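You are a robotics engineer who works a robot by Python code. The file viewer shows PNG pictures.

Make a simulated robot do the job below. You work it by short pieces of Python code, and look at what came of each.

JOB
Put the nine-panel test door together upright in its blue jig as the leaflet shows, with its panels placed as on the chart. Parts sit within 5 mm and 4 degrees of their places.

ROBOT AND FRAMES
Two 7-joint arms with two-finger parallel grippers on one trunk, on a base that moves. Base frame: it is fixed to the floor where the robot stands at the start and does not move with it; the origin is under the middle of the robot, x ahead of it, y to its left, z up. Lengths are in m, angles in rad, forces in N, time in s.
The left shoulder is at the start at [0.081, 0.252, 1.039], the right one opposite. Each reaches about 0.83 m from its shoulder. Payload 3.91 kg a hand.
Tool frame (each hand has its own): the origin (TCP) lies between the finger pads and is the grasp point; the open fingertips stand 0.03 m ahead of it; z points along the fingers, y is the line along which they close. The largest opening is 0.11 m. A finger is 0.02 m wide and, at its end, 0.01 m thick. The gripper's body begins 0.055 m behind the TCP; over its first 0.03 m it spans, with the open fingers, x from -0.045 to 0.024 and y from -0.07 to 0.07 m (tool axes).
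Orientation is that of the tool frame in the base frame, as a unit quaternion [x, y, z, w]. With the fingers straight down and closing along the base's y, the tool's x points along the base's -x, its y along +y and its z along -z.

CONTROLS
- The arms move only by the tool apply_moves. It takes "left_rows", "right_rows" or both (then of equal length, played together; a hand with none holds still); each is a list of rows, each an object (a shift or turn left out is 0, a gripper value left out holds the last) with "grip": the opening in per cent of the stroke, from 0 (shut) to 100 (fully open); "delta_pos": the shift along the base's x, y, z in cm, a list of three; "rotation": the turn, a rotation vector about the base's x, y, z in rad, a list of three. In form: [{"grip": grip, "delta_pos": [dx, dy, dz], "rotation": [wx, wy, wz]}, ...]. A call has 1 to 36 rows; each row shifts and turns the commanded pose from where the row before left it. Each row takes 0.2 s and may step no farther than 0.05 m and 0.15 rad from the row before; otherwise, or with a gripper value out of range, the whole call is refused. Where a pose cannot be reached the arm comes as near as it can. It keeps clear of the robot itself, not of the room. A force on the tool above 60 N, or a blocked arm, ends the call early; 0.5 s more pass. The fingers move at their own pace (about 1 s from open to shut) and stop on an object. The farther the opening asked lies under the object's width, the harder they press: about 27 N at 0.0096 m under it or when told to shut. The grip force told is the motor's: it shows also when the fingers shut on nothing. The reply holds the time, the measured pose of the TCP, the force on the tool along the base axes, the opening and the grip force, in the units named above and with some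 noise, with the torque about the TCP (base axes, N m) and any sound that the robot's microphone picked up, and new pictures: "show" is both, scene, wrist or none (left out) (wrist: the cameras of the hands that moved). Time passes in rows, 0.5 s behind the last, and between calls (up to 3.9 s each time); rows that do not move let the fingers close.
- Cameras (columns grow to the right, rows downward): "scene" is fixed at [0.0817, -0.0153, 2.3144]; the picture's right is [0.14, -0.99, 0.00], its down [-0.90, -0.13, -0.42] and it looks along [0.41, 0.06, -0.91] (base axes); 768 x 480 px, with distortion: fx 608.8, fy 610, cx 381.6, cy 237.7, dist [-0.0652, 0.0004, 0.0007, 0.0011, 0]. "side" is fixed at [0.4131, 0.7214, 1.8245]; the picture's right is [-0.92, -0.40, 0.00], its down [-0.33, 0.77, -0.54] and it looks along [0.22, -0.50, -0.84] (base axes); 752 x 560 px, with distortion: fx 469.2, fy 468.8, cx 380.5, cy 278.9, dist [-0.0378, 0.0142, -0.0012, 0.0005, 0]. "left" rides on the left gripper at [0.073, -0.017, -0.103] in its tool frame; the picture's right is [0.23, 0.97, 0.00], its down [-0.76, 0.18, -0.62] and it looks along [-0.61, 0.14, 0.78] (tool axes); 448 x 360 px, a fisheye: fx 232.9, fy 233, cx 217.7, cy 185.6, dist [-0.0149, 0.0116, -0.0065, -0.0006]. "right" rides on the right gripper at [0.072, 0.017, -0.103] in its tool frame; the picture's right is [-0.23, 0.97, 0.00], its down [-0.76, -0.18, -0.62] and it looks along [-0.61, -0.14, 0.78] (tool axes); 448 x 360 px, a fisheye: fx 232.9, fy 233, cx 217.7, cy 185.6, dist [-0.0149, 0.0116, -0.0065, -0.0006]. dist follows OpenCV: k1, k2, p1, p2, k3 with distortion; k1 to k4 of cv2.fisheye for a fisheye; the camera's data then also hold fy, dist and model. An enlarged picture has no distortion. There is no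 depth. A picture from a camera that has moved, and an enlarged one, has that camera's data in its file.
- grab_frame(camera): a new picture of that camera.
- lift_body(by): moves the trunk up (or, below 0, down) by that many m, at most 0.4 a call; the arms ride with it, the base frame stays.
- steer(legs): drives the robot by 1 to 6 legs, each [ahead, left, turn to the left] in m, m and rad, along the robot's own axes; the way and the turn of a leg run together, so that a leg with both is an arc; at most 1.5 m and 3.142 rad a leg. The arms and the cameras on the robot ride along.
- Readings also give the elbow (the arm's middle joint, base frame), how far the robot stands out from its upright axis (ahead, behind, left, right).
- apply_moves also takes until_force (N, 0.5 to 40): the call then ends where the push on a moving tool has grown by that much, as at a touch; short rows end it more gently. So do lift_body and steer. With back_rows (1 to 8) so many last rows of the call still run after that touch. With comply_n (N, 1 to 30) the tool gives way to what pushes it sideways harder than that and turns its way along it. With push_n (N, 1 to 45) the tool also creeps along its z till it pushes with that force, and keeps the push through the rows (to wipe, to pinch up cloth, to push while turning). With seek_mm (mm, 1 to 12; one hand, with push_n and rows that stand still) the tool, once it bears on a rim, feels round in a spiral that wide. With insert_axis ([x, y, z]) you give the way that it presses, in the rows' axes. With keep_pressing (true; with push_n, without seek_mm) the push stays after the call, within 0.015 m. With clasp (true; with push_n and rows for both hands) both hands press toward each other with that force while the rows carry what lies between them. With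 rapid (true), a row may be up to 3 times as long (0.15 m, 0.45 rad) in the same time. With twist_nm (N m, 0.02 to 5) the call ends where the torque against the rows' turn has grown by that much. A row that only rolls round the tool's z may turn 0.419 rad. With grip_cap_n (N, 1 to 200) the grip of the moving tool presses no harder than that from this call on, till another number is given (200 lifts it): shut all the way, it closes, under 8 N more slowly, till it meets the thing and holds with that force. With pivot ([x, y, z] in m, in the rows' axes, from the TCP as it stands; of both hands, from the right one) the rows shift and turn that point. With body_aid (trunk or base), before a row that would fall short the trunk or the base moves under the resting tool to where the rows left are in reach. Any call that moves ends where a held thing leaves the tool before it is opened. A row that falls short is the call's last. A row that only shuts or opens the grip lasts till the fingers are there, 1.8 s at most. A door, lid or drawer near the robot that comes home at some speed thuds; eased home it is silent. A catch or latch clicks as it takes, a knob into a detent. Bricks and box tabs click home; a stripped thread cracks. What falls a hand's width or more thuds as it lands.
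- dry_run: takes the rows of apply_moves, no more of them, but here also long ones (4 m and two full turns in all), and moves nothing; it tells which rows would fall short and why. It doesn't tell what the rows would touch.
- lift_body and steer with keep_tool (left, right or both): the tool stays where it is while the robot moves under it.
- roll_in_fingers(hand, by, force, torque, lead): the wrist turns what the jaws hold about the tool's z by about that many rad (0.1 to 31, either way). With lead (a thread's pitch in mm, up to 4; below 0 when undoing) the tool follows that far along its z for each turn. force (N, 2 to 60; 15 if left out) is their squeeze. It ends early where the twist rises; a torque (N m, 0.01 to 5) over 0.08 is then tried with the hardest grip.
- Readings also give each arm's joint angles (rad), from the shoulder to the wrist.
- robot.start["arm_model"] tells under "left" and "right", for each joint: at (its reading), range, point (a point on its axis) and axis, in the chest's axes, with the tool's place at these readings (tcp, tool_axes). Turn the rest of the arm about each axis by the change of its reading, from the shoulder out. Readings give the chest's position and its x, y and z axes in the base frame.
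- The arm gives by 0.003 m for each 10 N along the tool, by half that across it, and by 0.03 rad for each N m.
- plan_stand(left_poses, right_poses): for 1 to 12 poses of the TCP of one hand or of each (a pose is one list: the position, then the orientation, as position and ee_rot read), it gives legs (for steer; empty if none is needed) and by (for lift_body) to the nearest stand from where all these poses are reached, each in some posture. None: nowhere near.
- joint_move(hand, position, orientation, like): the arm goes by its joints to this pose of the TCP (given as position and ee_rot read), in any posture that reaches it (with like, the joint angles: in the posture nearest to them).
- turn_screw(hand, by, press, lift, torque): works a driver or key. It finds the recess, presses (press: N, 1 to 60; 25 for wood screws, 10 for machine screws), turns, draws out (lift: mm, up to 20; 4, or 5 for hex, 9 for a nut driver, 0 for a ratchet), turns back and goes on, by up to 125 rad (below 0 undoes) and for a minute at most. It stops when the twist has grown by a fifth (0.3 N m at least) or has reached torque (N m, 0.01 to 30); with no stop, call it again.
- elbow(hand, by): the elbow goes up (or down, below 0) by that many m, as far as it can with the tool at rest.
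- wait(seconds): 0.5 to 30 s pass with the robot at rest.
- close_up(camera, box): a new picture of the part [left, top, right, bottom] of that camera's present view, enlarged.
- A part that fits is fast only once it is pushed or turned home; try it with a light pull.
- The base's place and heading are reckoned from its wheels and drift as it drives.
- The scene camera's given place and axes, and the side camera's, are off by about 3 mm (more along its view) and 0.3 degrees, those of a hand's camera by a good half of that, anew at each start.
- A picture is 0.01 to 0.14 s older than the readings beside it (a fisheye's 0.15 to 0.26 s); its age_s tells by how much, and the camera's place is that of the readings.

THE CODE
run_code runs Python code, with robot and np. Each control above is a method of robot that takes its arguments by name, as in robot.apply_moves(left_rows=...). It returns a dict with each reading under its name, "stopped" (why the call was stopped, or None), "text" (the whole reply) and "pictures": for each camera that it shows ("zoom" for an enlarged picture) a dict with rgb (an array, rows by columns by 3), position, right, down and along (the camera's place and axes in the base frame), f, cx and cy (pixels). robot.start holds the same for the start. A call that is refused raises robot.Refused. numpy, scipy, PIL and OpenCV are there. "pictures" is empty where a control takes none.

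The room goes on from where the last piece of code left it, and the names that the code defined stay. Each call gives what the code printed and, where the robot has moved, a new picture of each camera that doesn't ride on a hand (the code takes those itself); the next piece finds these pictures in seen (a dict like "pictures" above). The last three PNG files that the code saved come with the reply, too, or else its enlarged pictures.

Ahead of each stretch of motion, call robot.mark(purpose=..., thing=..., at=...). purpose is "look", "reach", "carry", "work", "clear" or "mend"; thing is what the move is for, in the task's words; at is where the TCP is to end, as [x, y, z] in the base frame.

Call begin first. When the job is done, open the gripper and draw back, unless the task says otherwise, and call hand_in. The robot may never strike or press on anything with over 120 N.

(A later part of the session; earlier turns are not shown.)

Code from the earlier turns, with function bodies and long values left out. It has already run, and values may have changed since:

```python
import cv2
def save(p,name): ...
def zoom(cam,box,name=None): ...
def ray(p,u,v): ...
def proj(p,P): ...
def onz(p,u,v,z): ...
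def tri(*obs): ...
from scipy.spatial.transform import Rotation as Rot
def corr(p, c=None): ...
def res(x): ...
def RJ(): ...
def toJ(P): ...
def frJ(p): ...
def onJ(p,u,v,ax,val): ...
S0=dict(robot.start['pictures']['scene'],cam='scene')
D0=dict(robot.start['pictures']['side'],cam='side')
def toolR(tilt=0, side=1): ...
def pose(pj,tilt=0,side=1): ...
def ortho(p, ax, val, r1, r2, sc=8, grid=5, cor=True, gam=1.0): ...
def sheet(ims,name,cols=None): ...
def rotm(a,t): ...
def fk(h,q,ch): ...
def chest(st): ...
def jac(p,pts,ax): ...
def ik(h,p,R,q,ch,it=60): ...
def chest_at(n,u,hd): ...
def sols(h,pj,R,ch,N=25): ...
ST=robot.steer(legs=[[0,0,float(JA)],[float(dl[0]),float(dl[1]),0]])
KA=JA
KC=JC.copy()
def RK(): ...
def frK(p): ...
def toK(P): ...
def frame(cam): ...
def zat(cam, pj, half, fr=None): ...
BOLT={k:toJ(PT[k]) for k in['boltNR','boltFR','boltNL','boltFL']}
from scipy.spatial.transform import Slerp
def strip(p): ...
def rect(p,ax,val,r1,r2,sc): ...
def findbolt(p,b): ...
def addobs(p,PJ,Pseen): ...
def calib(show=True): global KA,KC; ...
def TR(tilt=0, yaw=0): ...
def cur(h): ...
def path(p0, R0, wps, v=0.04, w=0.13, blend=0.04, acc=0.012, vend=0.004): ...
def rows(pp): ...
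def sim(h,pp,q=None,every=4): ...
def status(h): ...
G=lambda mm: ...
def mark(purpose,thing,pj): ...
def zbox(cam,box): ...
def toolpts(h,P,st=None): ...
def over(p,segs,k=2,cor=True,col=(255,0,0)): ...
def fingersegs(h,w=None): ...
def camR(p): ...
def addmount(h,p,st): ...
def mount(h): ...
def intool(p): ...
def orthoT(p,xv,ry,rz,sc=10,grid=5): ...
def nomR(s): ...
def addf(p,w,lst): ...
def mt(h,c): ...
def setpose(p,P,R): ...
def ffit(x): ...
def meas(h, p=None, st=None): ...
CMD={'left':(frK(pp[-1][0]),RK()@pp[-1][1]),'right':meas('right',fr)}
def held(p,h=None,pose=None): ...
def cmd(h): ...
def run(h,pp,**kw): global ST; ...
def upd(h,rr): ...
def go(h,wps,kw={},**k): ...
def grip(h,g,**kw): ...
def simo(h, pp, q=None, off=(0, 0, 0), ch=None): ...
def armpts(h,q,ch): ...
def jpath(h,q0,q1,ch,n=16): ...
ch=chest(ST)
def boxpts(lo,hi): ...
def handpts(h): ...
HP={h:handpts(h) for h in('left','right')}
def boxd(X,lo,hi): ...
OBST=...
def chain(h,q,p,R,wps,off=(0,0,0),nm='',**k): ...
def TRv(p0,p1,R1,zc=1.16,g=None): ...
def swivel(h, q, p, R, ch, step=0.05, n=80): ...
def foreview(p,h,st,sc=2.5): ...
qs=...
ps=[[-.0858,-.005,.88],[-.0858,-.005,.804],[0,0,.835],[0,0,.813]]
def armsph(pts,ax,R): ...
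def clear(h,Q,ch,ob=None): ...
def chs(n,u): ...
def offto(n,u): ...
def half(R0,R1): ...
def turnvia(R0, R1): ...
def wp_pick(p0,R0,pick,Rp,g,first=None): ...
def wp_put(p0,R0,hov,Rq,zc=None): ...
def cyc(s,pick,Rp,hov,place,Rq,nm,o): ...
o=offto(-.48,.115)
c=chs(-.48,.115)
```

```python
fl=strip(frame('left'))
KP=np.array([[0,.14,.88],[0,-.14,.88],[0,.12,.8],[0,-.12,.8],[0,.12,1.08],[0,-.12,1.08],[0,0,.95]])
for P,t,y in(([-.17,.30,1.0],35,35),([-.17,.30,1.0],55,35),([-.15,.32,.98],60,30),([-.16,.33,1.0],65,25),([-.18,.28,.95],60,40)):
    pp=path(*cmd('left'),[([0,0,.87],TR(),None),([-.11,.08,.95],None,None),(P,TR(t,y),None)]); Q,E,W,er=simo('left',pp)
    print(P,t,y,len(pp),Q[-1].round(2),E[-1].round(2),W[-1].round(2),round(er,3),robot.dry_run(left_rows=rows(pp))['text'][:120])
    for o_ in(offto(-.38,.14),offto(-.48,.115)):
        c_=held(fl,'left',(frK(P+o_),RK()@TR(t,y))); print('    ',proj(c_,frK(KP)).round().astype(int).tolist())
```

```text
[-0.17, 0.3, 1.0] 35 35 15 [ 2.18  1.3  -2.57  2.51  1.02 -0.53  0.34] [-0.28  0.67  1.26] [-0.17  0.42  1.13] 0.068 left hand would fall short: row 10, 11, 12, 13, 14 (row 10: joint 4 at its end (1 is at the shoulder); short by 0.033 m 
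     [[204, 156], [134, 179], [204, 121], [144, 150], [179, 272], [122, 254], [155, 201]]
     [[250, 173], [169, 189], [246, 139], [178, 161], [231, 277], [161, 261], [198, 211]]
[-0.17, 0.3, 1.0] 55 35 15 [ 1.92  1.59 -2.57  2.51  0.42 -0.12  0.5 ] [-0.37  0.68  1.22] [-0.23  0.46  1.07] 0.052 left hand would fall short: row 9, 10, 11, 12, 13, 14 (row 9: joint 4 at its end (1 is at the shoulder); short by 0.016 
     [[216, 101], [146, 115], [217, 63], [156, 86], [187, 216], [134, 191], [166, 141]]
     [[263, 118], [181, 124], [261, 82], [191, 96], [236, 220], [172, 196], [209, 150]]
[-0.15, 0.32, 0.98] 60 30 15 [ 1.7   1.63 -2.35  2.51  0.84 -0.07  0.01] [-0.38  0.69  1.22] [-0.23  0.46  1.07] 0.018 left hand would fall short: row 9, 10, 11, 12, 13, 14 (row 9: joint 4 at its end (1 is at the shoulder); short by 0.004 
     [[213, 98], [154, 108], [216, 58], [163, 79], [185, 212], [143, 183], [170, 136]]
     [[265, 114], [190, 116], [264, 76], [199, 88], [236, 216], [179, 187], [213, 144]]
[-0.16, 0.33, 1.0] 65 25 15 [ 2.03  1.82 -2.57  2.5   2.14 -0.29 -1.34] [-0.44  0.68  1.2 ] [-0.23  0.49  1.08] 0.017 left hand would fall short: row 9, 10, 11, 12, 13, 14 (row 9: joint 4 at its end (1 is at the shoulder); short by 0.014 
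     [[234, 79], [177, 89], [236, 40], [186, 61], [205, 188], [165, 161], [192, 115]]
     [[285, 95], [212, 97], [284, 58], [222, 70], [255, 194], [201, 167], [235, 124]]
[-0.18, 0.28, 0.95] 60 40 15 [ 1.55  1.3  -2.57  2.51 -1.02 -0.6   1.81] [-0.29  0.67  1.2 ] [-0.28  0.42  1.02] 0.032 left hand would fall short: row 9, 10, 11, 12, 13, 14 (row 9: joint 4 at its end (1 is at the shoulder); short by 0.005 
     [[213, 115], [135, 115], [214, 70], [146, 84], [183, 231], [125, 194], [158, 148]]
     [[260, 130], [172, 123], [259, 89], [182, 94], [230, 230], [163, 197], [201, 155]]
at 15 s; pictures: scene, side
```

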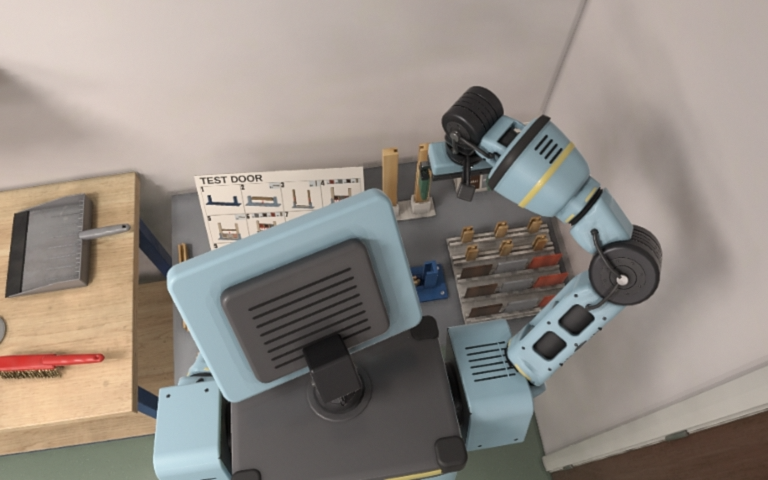

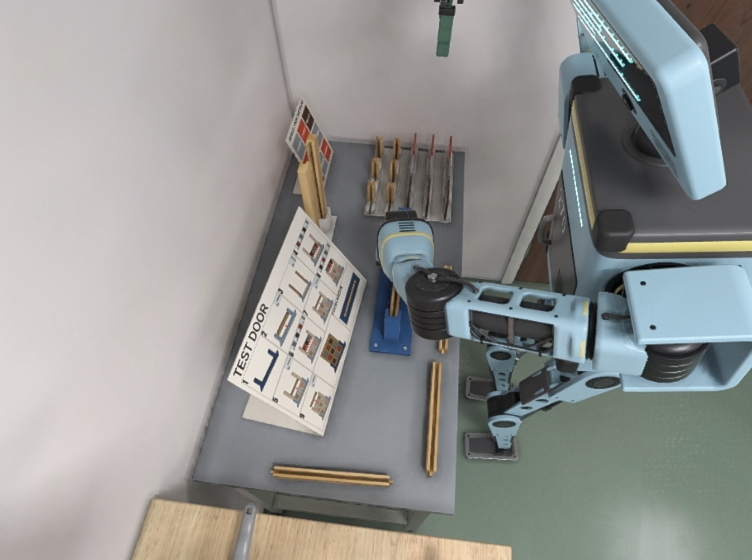

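```python
for P,t,y in(([-.13,.25,.90],55,25),([-.13,.25,.92],60,20),([-.14,.23,.90],60,25),([-.12,.26,.93],60,15)):
    pp=path(*cmd('left'),[([0,0,.87],TR(),None),([-.12,.07,.90],None,None),(P,TR(t,y),None)]); Q,E,W,er=simo('left',pp)
    print(P,t,y,len(pp),Q[-1].round(2),E[-1].round(2),W[-1].round(2),round(er,3),robot.dry_run(left_rows=rows(pp))['text'][:120],clear('left',Q,chest(ST),{'post':([-.018,.14,.76],[.018,.17,.879]),'rails':([-.14,-.1,.7],[-.1,.5,.795])}))
    for o_ in(offto(-.38,.14),offto(-.48,.115)):
        c_=held(fl,'left',(frK(P+o_),RK()@TR(t,y))); print('    ',proj(c_,frK(KP)).round().astype(int).tolist())
X,e=tri((corr(S0),137,173),(corr(D0),153,500)); print('bench corner',toJ(X),e, onJ(S0,135,412,2,X[2]))
```

```text
[-0.13, 0.25, 0.9] 55 25 13 [ 1.13  1.21 -1.88  2.35 -0.02 -0.28  0.85] [-0.27  0.65  1.15] [-0.2   0.39  1.01] 0.0 every row is in reach {'post': (106, 47), 'rails': (143, 78)}
     [[229, 161], [162, 156], [231, 107], [172, 123], [197, 288], [152, 238], [179, 194]]
     [[290, 175], [203, 163], [288, 126], [213, 132], [255, 288], [192, 242], [230, 202]]
[-0.13, 0.25, 0.92] 60 20 14 [ 1.15  1.25 -1.86  2.33  0.15 -0.11  0.65] [-0.28  0.66  1.16] [-0.19  0.4   1.01] 0.0 every row is in reach {'post': (106, 47), 'rails': (143, 78)}
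     [[246, 137], [182, 135], [249, 84], [192, 102], [212, 266], [170, 217], [198, 172]]
     [[309, 154], [223, 143], [308, 104], [233, 112], [270, 269], [211, 222], [249, 181]]
[-0.14, 0.23, 0.9] 60 25 14 [ 0.92  1.18 -1.71  2.34 -0.24 -0.26  0.99] [-0.28  0.65  1.13] [-0.21  0.38  0.99] 0.0 every row is in reach {'post': (106, 47), 'rails': (139, 78)}
     [[246, 152], [172, 141], [248, 95], [182, 107], [210, 280], [161, 225], [191, 183]]
     [[307, 167], [213, 149], [306, 116], [224, 117], [266, 279], [202, 229], [242, 190]]
[-0.12, 0.26, 0.93] 60 15 13 [ 1.56  1.22 -2.24  2.29  0.58  0.02  0.29] [-0.25  0.66  1.2 ] [-0.16  0.42  1.02] 0.0 every row is in reach {'post': (106, 47), 'rails': (143, 78)}
     [[250, 131], [194, 133], [253, 79], [203, 101], [216, 261], [181, 214], [206, 168]]
     [[314, 148], [234, 141], [313, 99], [244, 110], [275, 266], [222, 220], [257, 178]]
bench corner [0.4019 0.5986 0.8794] [1.1, 1.1] [-0.2517  0.5969  0.8794]
at 15 s; pictures: scene, side
```

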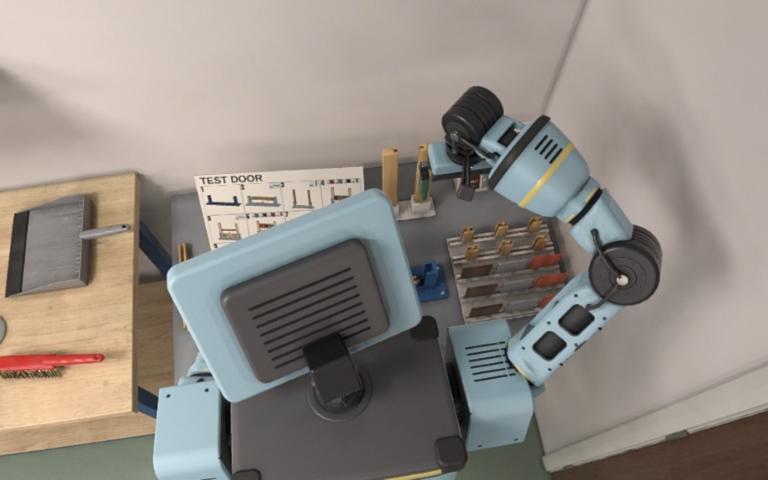

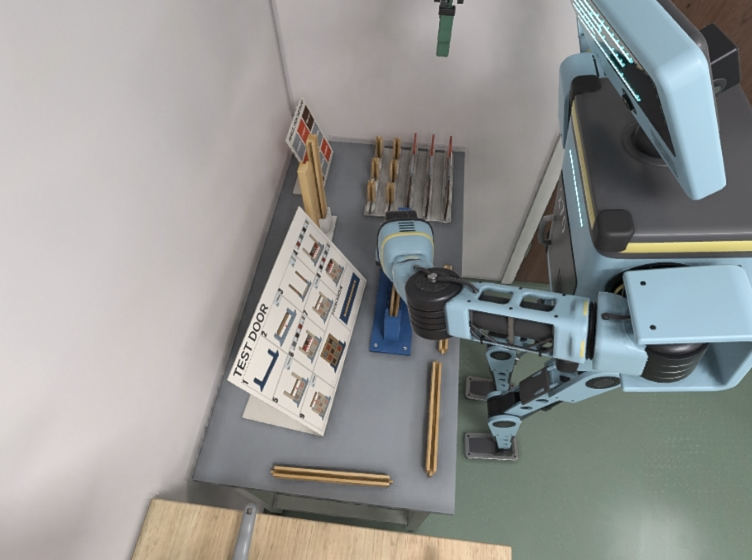

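```python
PL=([-.14,.25,.91],TR(55,27))
mark('clear','bottom rail',PL[0])
pp=path(*cmd('left'),[([0,0,.875],TR(),None),([-.125,.07,.905],None,None),(PL[0],PL[1],100)])
Q,E,W,er=simo('left',pp); print(Q[-1].round(2),er)
run('left',[{'grip':G(34)}]+rows(pp))
def basepose(): 
    x,y,a=ST['robot x, y, heading']; return np.array([x,y,0]),Rot.from_euler('z',a).as_matrix()
def step(n,u):
    global ST
    b0,R0=basepose(); d=R0.T@(frK([n,u,0])-b0)
    ST=robot.steer(legs=[[float(d[0]),float(d[1]),0.]]); b1,R1=basepose(); print('stopped',ST['stopped'],'robot',toK(b1),ST['robot x, y, heading'],ST['chest position'])
    for h in CMD:
        P,R=CMD[h]; CMD[h]=(b1+R1@R0.T@(P-b0),R1@R0.T@R); m=meas(h,frame(h)); print(h,'meas-cmd',((m[0]-CMD[h][0])@RK()*1000).round(1),(Rot.from_matrix(m[1]@CMD[h][1].T).as_rotvec()@RK()*1000).round(1))
mark('reach','left stile',[.23,-.0846,1.08])
step(-.38,.14)
sheet([frame('left')['rgb'],frame('right')['rgb']],'a.png')
```

```text
[ 1.13  1.23 -1.9   2.41 -0.11 -0.34  0.95] 1.1212895722743455e-05
    meas-cmd mm [-1.7 -0.4  0.1] mrad [ 5.8 -3.   1.9]
left t 18.5 p [-141.7  249.6  910.1] z [ 0.375 -0.726 -0.577] y [0.89  0.456 0.005] F [ 0.7  0.9 -0.3] T [ 0.03 -0.04  0.02] w 0.1096 0.0 
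    q [1.079, 1.237, -1.843, 2.414, -0.073, -0.349, 0.895] elb [-0.28   0.659  1.154] stopped None []
stopped None robot [-0.383   0.1422 -0.0024] [0.2263, 0.1151, 0.301] [0.2266, 0.1092, 1.2511]
left meas-cmd [ 1.  -5.  -0.6] [ 1.5 -1.6  1.4]
right meas-cmd [ 3.8 -3.7 -0.3] [ 0.2 -0.7 -0.5]
at 20 s; pictures: scene, side, a.png
```

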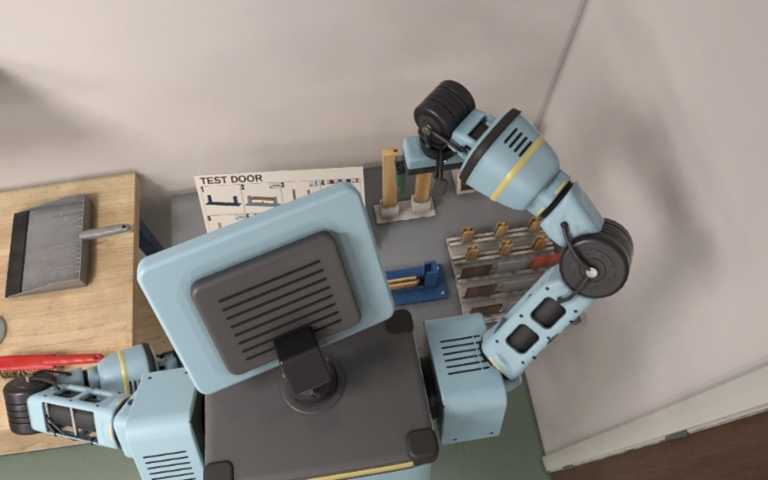

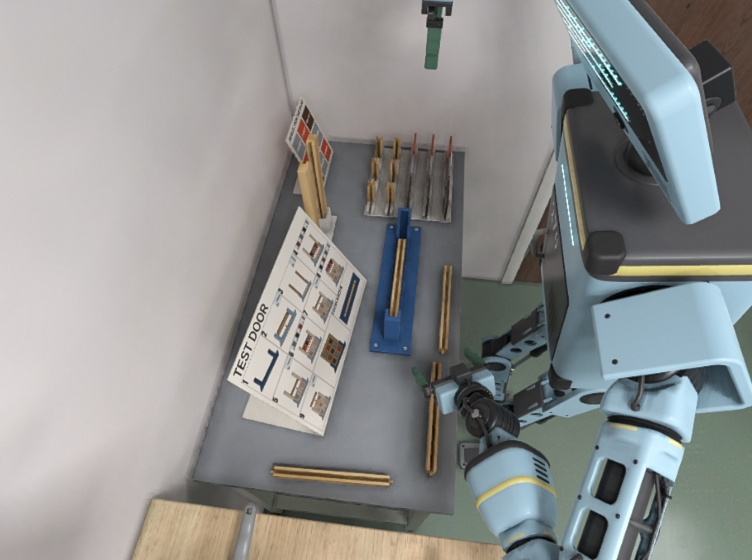

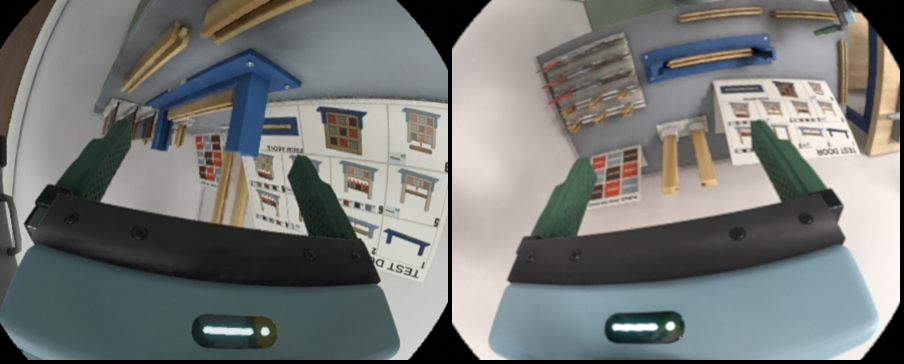

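```python
ch=chest(ST); q0=np.array(ST['right_joint angles'])
for P,qq in(([-.07,-.19,1.2],[2.5,1.2,-1.9,2.2,-1.15,1.7,-.6]),([-.08,-.19,1.2],[2.3,1.25,-1.65,2.25,-1.15,1.8,-.55])):
    q,e=ik('right',frK(P),RK()@TR(),qq,ch); print(q.round(2),e,jpath('right',q0,q,ch))
    s=chain('right',q,np.array(P),TR(),[([.23,-.085,1.14],None,None)])
    s=chain('right',*s,[([0,.14,1.21],None,None)])
    s=chain('right',*s,[([0,.14,1.083],None,None)])
    s=chain('right',*s,[([.23,-.175,1.14],None,None)])
    s=chain('right',*s,[([0,-.14,1.21],None,None)])
    s=chain('right',*s,[([0,-.14,1.083],None,None)])
```

```text
[ 2.51  1.25 -1.91  2.23 -1.16  1.74 -0.6 ] 1.353241606900685e-06 [ 0.1894  0.0021  0.0448 -0.3984]
         12 [ 2.05  0.36 -1.93  0.91 -1.2   1.55 -1.08] elb [-0.05 -0.21  1.33] err 0.000 {'stL': (302, 247), 'stR': (173, 139), 'wall': (73, 313)}
         12 [ 2.33  0.21 -1.77  1.68 -1.02  1.46 -0.19] elb [-0.08 -0.16  1.42] err 0.000 {'stL': (213, 161), 'stR': (173, 165), 'wall': (267, 418)}
         7 [ 2.16  0.18 -1.93  1.8  -1.22  1.23 -0.09] elb [-0.06 -0.15  1.37] err 0.000 {'stL': (96, 54), 'stR': (206, 223), 'wall': (335, 643)}
         14 [ 2.07  0.49 -1.99  0.89 -1.2   1.55 -1.24] elb [-0.07 -0.25  1.33] err 0.000 {'stL': (96, 54), 'stR': (177, 107), 'wall': (221, 328)}
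         10 [ 2.48  0.97 -1.96  2.   -1.13  1.61 -0.61] elb [-0.2  -0.37  1.37] err 0.000 {'stL': (327, 266), 'stR': (191, 149), 'wall': (117, 328)}
         7 [ 2.27  1.   -2.1   2.12 -1.38  1.37 -0.55] elb [-0.18 -0.38  1.33] err 0.000 {'stL': (253, 185), 'stR': (96, 54), 'wall': (108, 363)}
[ 2.3   1.29 -1.65  2.26 -1.17  1.81 -0.56] 5.864907223406188e-07 [ 0.1808  0.0011  0.0447 -0.393 ]
         12 [ 1.97  0.38 -1.75  0.91 -1.35  1.62 -1.05] elb [-0.05 -0.21  1.31] err 0.000 {'stL': (301, 245), 'stR': (154, 138), 'wall': (71, 313)}
         12 [ 2.19  0.23 -1.61  1.68 -1.15  1.59 -0.12] elb [-0.06 -0.16  1.38] err 0.000 {'stL': (213, 161), 'stR': (154, 165), 'wall': (265, 418)}
         7 [ 2.01  0.23 -1.76  1.8  -1.36  1.39 -0.05] elb [-0.04 -0.16  1.32] err 0.000 {'stL': (96, 54), 'stR': (159, 223), 'wall': (331, 643)}
         14 [ 1.99  0.52 -1.79  0.89 -1.35  1.62 -1.22] elb [-0.07 -0.25  1.31] err 0.000 {'stL': (96, 54), 'stR': (159, 107), 'wall': (218, 328)}
         10 [ 2.28  1.   -1.72  2.   -1.19  1.72 -0.57] elb [-0.19 -0.38  1.34] err 0.000 {'stL': (327, 266), 'stR': (174, 149), 'wall': (116, 328)}
         7 [ 2.07  1.05 -1.85  2.12 -1.44  1.48 -0.53] elb [-0.18 -0.39  1.3 ] err 0.000 {'stL': (253, 185), 'stR': (96, 54), 'wall': (105, 363)}
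at 20 s; pictures: none, as the robot has not moved
```

```python
P=np.array([-.07,-.19,1.2]); q,e=ik('right',frK(P),RK()@TR(),[2.5,1.2,-1.9,2.2,-1.15,1.7,-.6],ch)
ST=robot.joint_move(hand='right',position=[float(x) for x in frK(P)],orientation=[float(x) for x in Rot.from_matrix(RK()@TR()).as_quat()],like=[float(x) for x in q])
CMD['right']=(frK(P),RK()@TR()); print(ST['text']); status('right')
for h in CMD:
    m=meas(h,frame(h)); print(h,'meas-cmd',((m[0]-CMD[h][0])@RK()*1000).round(1),(Rot.from_matrix(m[1]@CMD[h][1].T).as_rotvec()@RK()*1000).round(1))
sheet([frame('left')['rgb'],frame('right')['rgb']],'a.png')
```

```text
time_s: 26.4
left_position: [0.4305, 0.3313, 0.9121]
left_ee_rot: [0.344, 0.818, -0.178, 0.426]
left_wrist_force: [-0.5, 0.3, -0.1]
left_wrist_torque: [0.0, 0.02, 0.03]
left_gripper_width: 0.1096
left_grip_force: 0.0
left_joint angles: [1.082, 1.239, -1.841, 2.416, -0.072, -0.349, 0.897]
left_elbow: [0.1781, 0.6791, 1.156]
right_position: [0.6242, -0.1097, 1.2036]
right_ee_rot: [0.594, 0.805, 0.0, 0.001]
right_wrist_force: [0.3, -0.6, 0.0]
right_wrist_torque: [-0.01, 0.02, 0.02]
right_gripper_width: 0.1099
right_grip_force: 0.2
right_joint angles: [2.524, 1.262, -1.909, 2.227, -1.154, 1.744, -0.606]
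right_elbow: [0.5082, -0.3922, 1.3274]
trunk travel left (down, up): [-0.5, 0.015]
robot x, y, heading: [0.2264, 0.1153, 0.301]
stands out: [0.38, 0.28, 0.624, 0.632]
chest position: [0.2261, 0.1121, 1.2498]
chest axes: [[0.9375, 0.2923, -0.1889], [-0.2976, 0.9547, 0.0], [0.1804, 0.0562, 0.982]]
right t 26.4 p [ -70.1 -190.8 1201.2] z [ 0.001 -0.002 -1.   ] y [ 1.    -0.003  0.001] F [ 0.1 -0.7  0. ] T [-0.    0.02  0.02] w 0.1099 0.2 
    q [2.524, 1.262, -1.909, 2.227, -1.154, 1.744, -0.606] elb [-0.265 -0.426  1.325] stopped None []
left meas-cmd [ 1.6 -4.3  0.1] [ 0.7 -1.8  2.1]
right meas-cmd [-0.1 -0.3  1. ] [ 0.5 -1.9 -2.4]
at 26 s; pictures: scene, side, a.png
```

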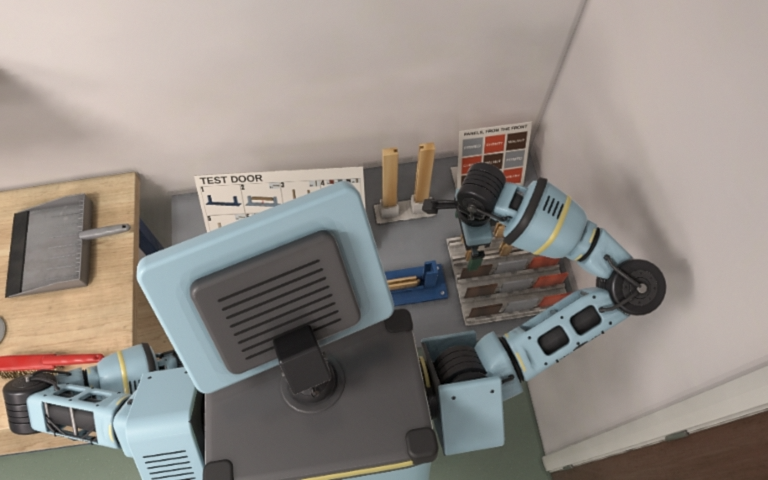

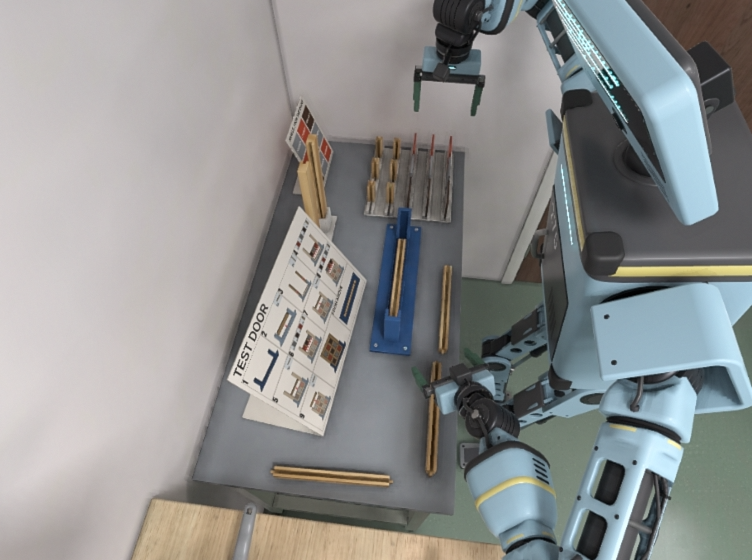

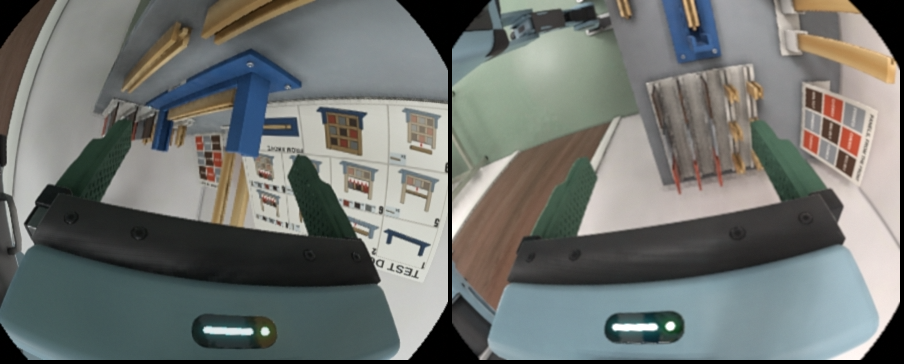

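```python
CMD['left']=meas('left',frame('left'))
def hz(h,pj,half): return held(zat(h,pj,half))
def oat(p,c,w=15,sc=8,ax=2,gam=1.):
    c=np.array(c)*1000
    if ax==2: return ortho(p,2,c[2],(c[1]-w,c[1]+w),(c[0]-w,c[0]+w),sc,gam=gam)
    if ax==0: return ortho(p,0,c[0],(c[1]-w,c[1]+w),(c[2]-w,c[2]+w),sc,gam=gam)
    return ortho(p,1,c[1],(c[0]-w,c[0]+w),(c[2]-w,c[2]+w),sc,gam=gam)
ims=[]; PP={}
for k in('boltNR','boltFR'):
    p=hz('right',BOLT[k],22); PP[k]=p; P=findbolt(p,BOLT[k]); print(k,(P-BOLT[k])*1000)
for nm,c_ in(('post',[0,-.155,.8785]),('stR',[.2303,-.1748,1.08]),('stL',[.2303,-.0846,1.08]),('mb1',[.0497,-.2797,.85]),('ma1',[.105,-.2797,.85]),('c2',[-.06,-.5,.843])):
    p=hz('right',c_,25); PP[nm]=p; ims.append(oat(p,c_,24,7))
sheet(ims,'a.png',3)
for k in('boltNL',):
    p=hz('left',BOLT[k],25); P=findbolt(p,BOLT[k]); print(k,None if P is None else (P-BOLT[k])*1000)
```

```text
boltNR [-0.296  2.078  0.   ]
boltFR [-0.2465  1.9724  0.    ]
boltNL None
at 26 s; pictures: a.png
```

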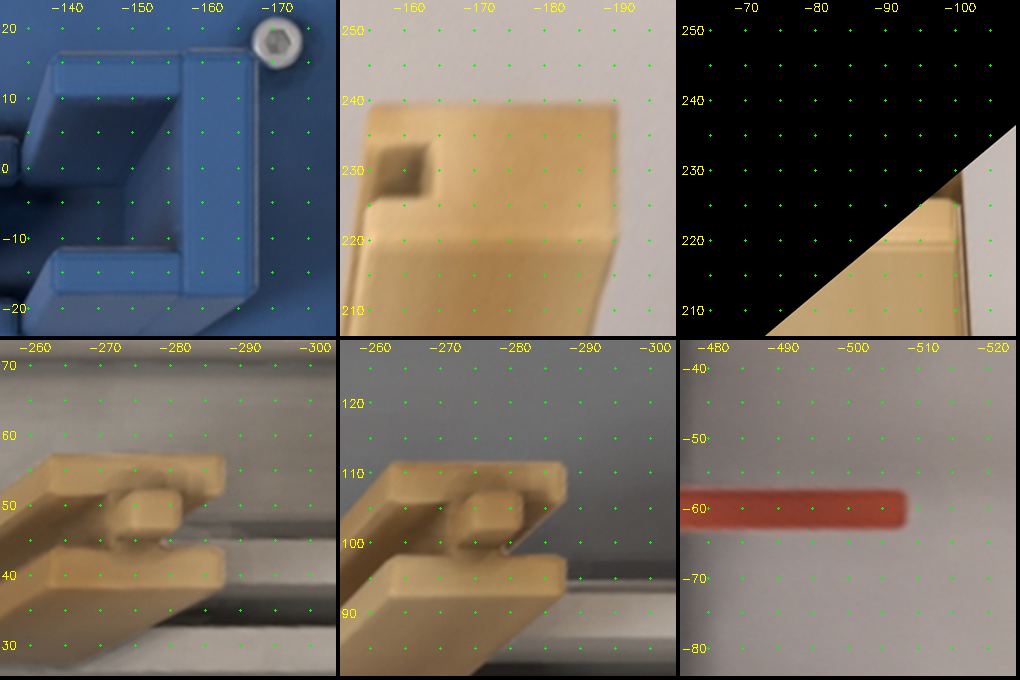

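```python
def shiftK(dn,du,dz=0,dyaw=0):
    global KC,KA
    KC=KC+RK()@np.array([dn,du,dz])/1000; KA+=np.radians(dyaw)
shiftK(-.3,2.1)
pp=path(*cmd('right'),[([.2303,-.0846,1.165],TR(),G(36)),([.2303,-.0846,1.125],None,None)],blend=.03)
print(robot.dry_run(right_rows=rows(pp))['text'])
run('right',pp)
p=hz('right',[.2303,-.0846,1.08],55); b=hz('right',[.2303,-.066,.83],30)
sheet([oat(p,[.2303,-.0846,1.08],26,8),p['rgb'],frame('right')['rgb'],b['rgb']],'a.png',2)
```

```text
every row is in reach
    meas-cmd mm [-0.2 -0.4  0.9] mrad [-1.2  1.6 -2.8]
right t 29.2 p [ 230.1  -85.  1125.9] z [-0.002 -0.001 -1.   ] y [ 1.    -0.003 -0.002] F [0.8 0.6 0.5] T [-0.01 -0.03  0.01] w 0.0358 0.1 
    q [2.018, 0.367, -1.915, 0.915, -1.225, 1.531, -1.068] elb [-0.054 -0.209  1.321] stopped None []
at 29 s; pictures: scene, side, a.png
```

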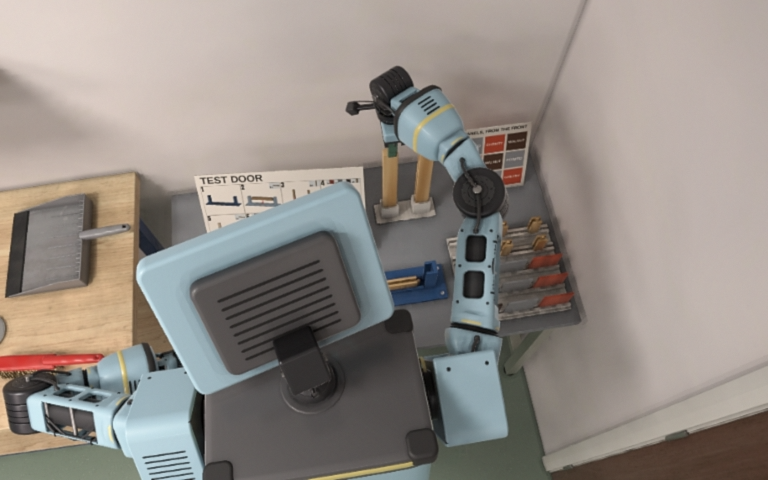

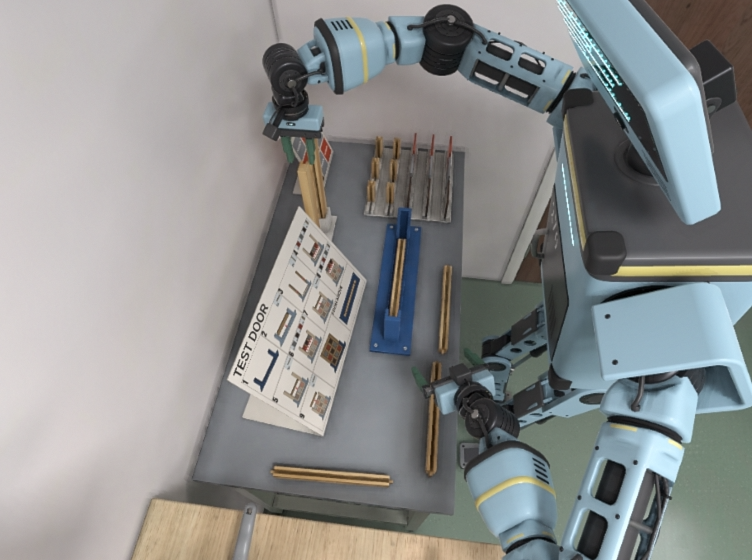

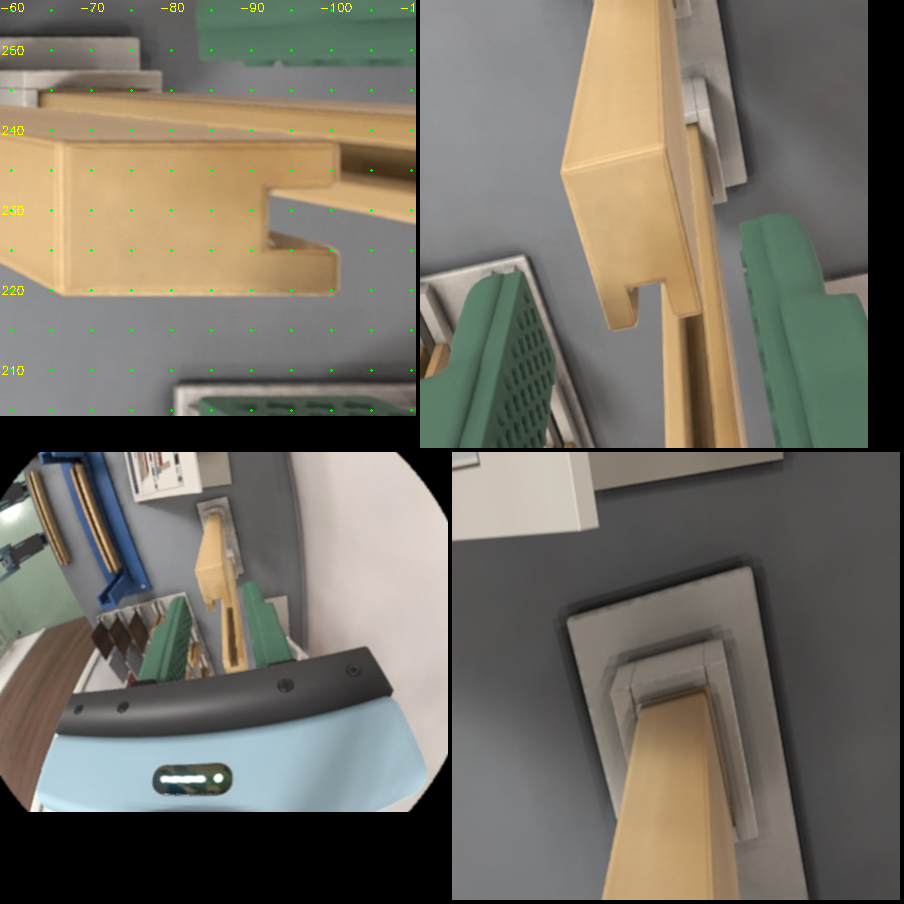

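```python
sheet([ortho(p,1,-66.3,(210,250),(1000,1085),8),ortho(b,1,-66.3,(210,250),(790,875),8),ortho(b,2,816,(-90,-45),(205,255),8)],'a.png')
```

```text
at 29 s; pictures: a.png
```

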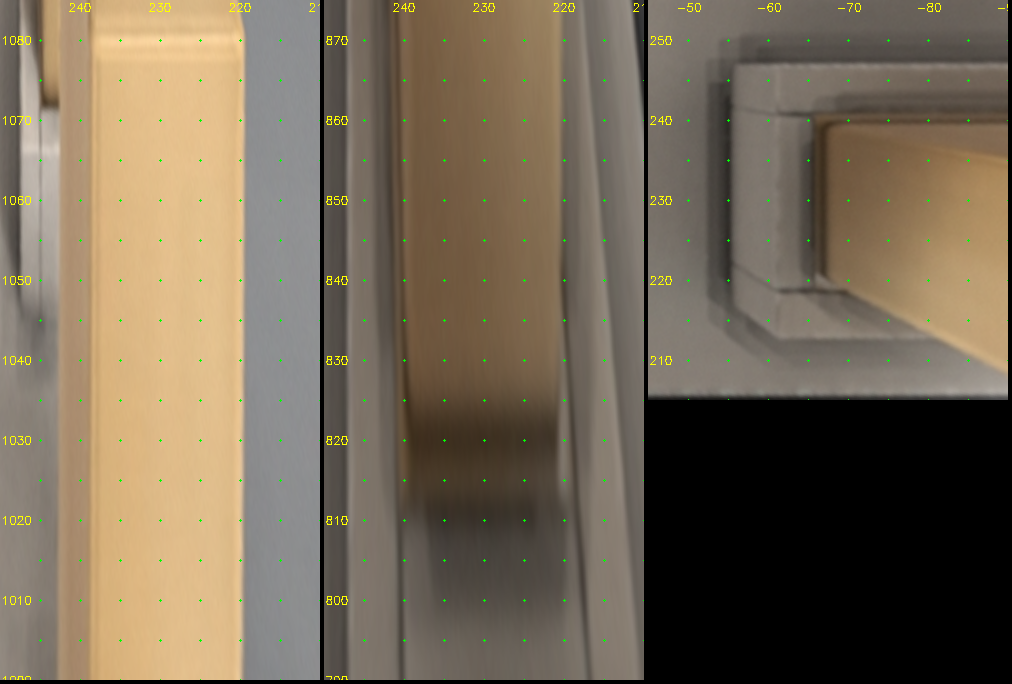

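```python
go('right',[([.2294,-.0843,1.064],None,None)],v=.03)
grip('right',0); print(ST['right_mean force'])
```

```text
meas-cmd mm [ 0.1 -0.   1.2] mrad [ 0.4  2.8 -2.8]
right t 30.4 p [ 229.5  -84.3 1065.2] z [-0.003  0.    -1.   ] y [ 1.    -0.003 -0.003] F [-0.1 -0.4 -0.2] T [-0.01  0.   -0.03] w 0.0358 0.1 
    q [1.929, 0.384, -1.929, 0.962, -1.267, 1.429, -1.042] elb [-0.046 -0.213  1.291] stopped None []
    meas-cmd mm [ 0.1 -0.   1.2] mrad [-1.2  1.6 -2.8]
right t 30.9 p [ 229.5  -84.3 1065.2] z [-0.002 -0.001 -1.   ] y [ 1.    -0.003 -0.002] F [-0.1 -0.4 -0.5] T [ 0.02 -0.05 -0.04] w 0.0199 27.3 
    q [1.929, 0.384, -1.929, 0.963, -1.269, 1.429, -1.042] elb [-0.046 -0.213  1.291] stopped None []
[0.19, 0.29, 0.37]
at 31 s; pictures: scene, side
```

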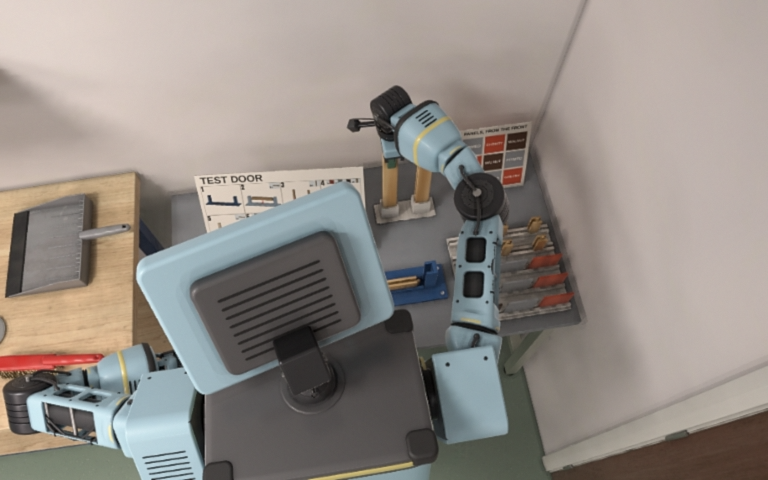

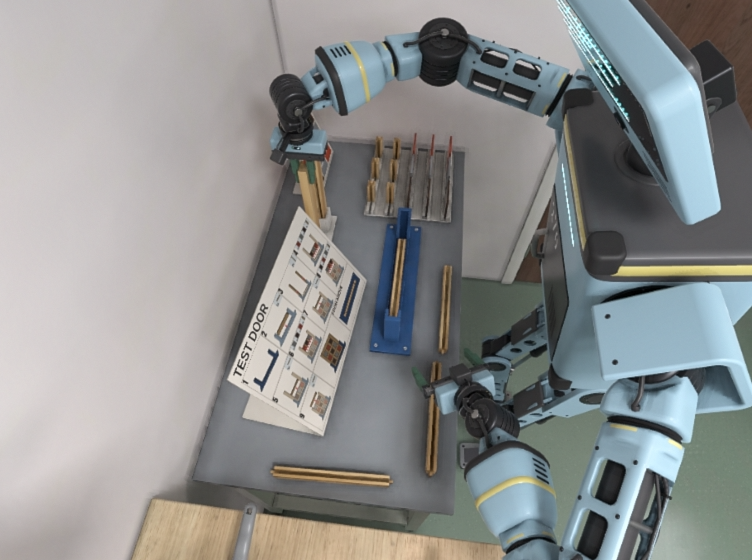

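```python
mark('carry','left stile',[0,.141,1.067])
pp=path(*cmd('right'),[([.2294,-.0843,1.165],None,None),([.05,-.05,1.2],None,None),([0,.141,1.2],None,None),([0,.141,1.187],None,None)],blend=.03,acc=.008)
print(len(pp),robot.dry_run(right_rows=rows(pp))['text'])
run('right',pp)
p=hz('right',[0,.155,.88],22)
s_=zat('side',[0,.15,.88],22); l_=hz('left',[0,.15,.885],40)
sheet([ortho(p,2,878.5,(135,180),(-25,25),9,gam=.8),ortho(p,2,887,(135,180),(-25,25),9,gam=.8),ortho(s_,1,159.3,(-25,25),(855,905),9),ortho(l_,0,-10,(115,175),(865,915),8)],'a.png',2)
sheet([p['rgb'],l_['rgb']],'b.png')
```

```text
17 every row is in reach
    meas-cmd mm [ 0.1  0.1 -0.6] mrad [ 1.6  1.2 -2.8]
right t 34.5 p [   0.1  141.1 1186.4] z [-0.001  0.002 -1.   ] y [ 1.    -0.003 -0.001] F [ 0.2  0.3 -2. ] T [-0.02 -0.02 -0.04] w 0.0199 26.8 
    q [2.295, 0.209, -1.798, 1.712, -1.051, 1.412, -0.171] elb [-0.078 -0.157  1.408] stopped None []
at 35 s; pictures: scene, side, a.png, b.png
```

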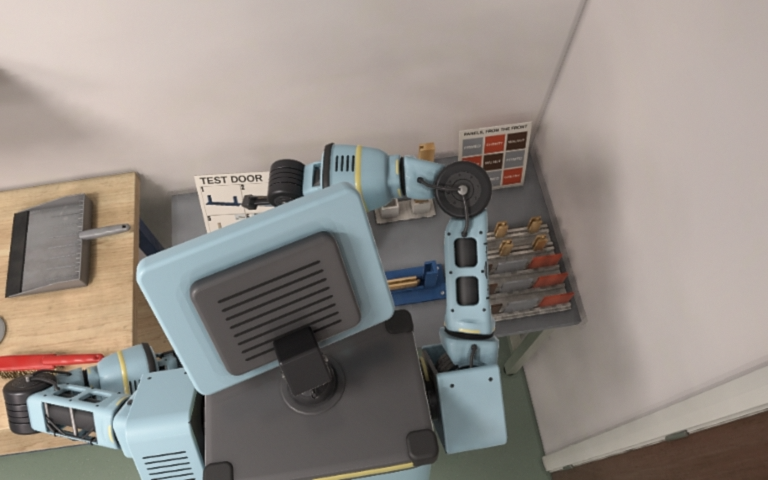

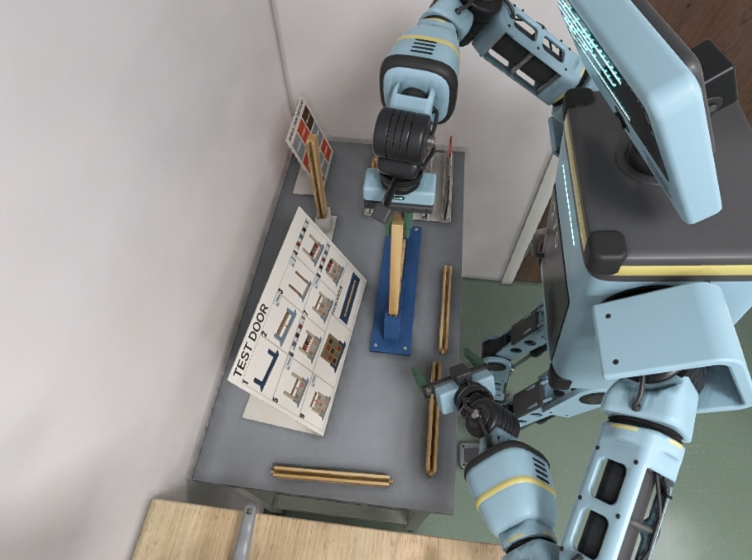

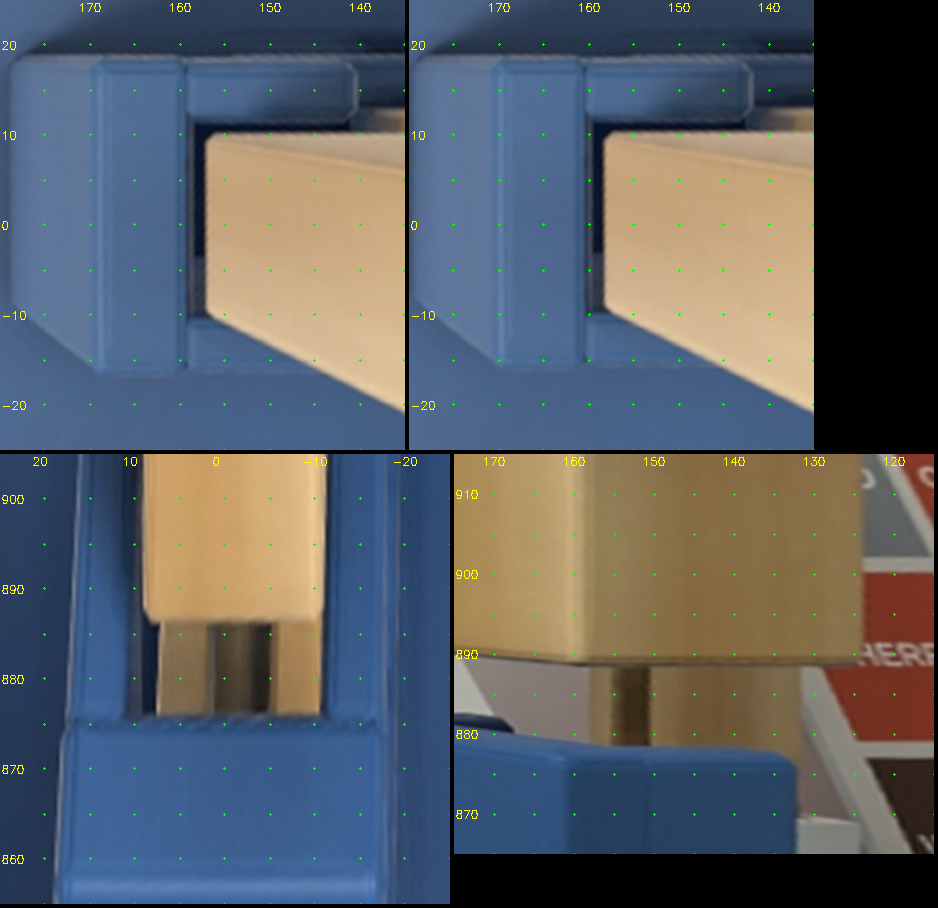

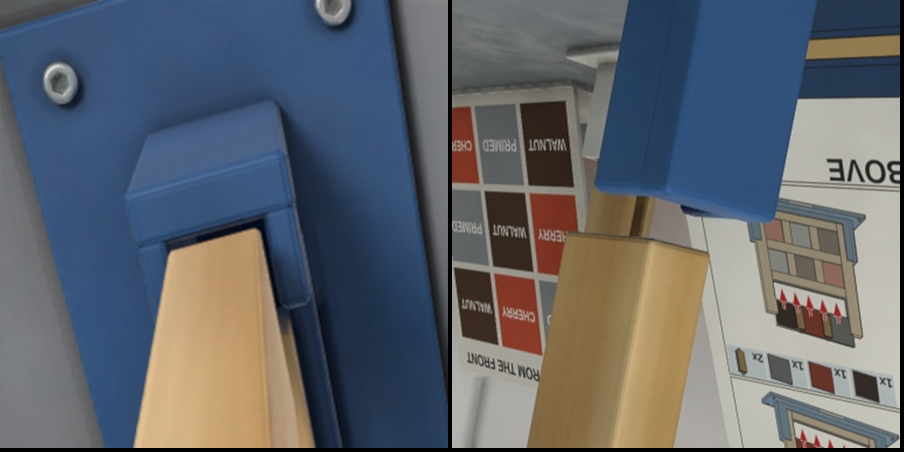

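```python
go('right',[([.001,.1406,1.183],None,None),([.001,.1406,1.0665],None,None)],kw=dict(until_force=7),v=.005,blend=.002)
l_=hz('left',[0,.12,.83],60); s_=zat('side',[0,.15,.97],60)
sheet([l_['rgb'],s_['rgb']],'a.png')
```

```text
meas-cmd mm [-0.4 -0.2  2.4] mrad [-1.2  1.6 -2.8]
right t 39.8 p [   0.6  140.4 1068.9] z [-0.002 -0.001 -1.   ] y [ 1.    -0.003 -0.002] F [-0.2  0.5  3. ] T [-0.01  0.    0.02] w 0.0199 26.7 
    q [2.15, 0.178, -1.948, 1.798, -1.241, 1.208, -0.084] elb [-0.053 -0.147  1.361] stopped None []
at 40 s; pictures: scene, side, a.png
```

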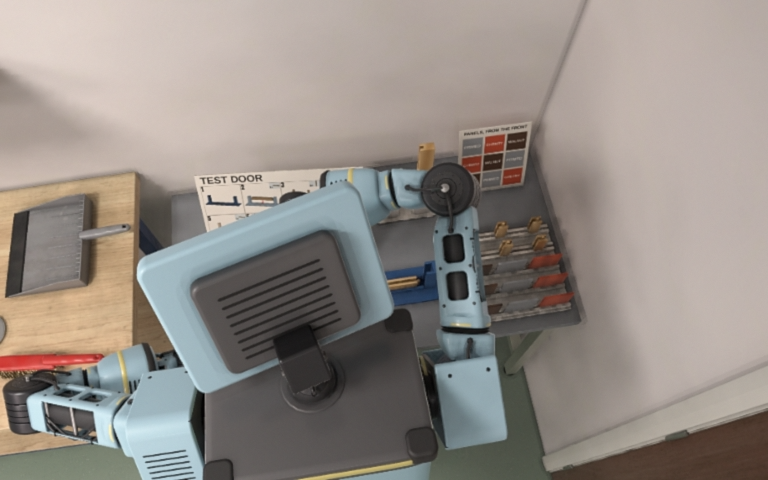

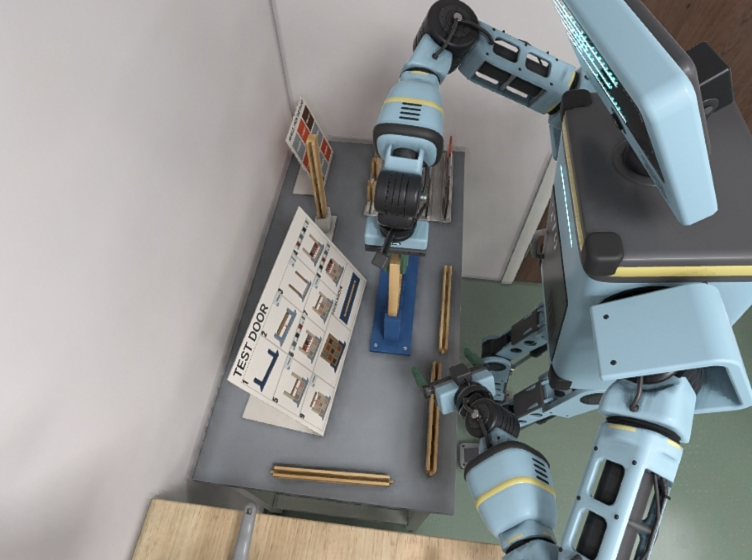

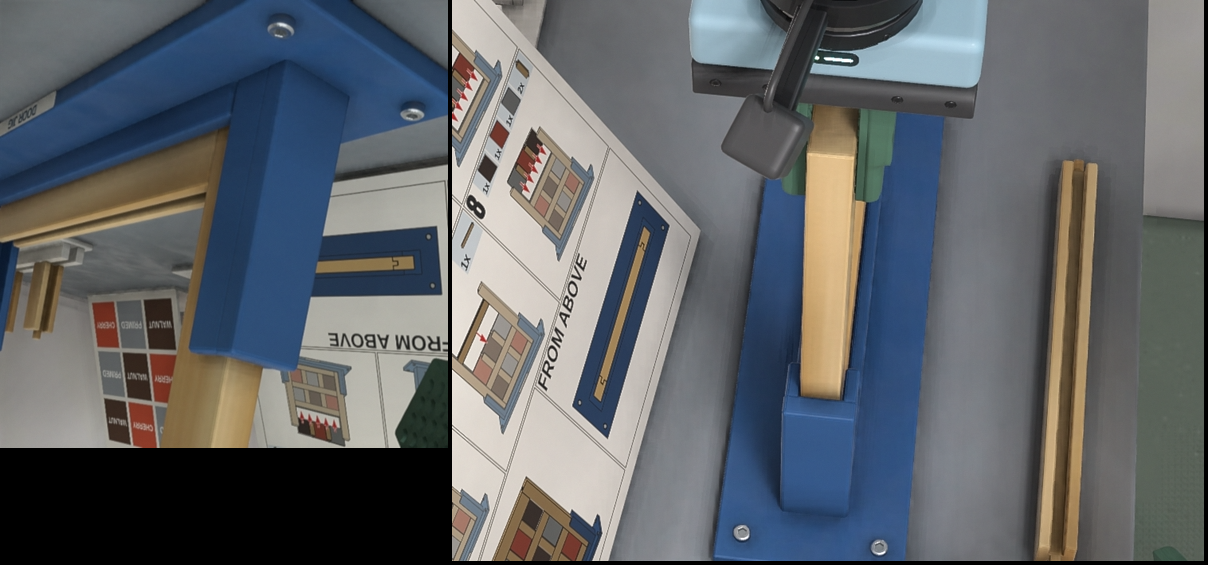

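```python
p=hz('right',[0,.155,.88],22)
mark('reach','right stile',[.2294,-.1746,1.064])
pp=path(*cmd('right'),[([.001,.1406,1.16],None,None),([.2294,-.1746,1.16],None,None),([.2294,-.1746,1.125],None,None)],blend=.03)
run('right',[{'grip':G(36)}]+rows(pp))
p2=hz('right',[.2303,-.1746,1.08],55); s_=zat('side',[0,.14,1.083],16); s2=zat('side',[0,.155,.88],16)
sheet([ortho(p,2,878.5,(135,180),(-25,25),9,gam=.8),oat(p2,[.2303,-.1746,1.08],26,8),ortho(s_,2,1083.5,(115,165),(-20,20),9),ortho(s2,2,878.5,(135,180),(-20,20),9)],'a.png',2)
```

```text
meas-cmd mm [ 0.1 -1.2  1.2] mrad [-1.2  1.6 -2.8]
right t 44.1 p [ 229.5 -175.8 1126.2] z [-0.002 -0.001 -1.   ] y [ 1.    -0.003 -0.002] F [ 1.2  0.1 -0.3] T [-0.01 -0.01 -0.03] w 0.0357 0.1 
    q [2.026, 0.515, -1.925, 0.913, -1.253, 1.545, -1.215] elb [-0.067 -0.256  1.315] stopped None []
at 44 s; pictures: scene, side, a.png
```

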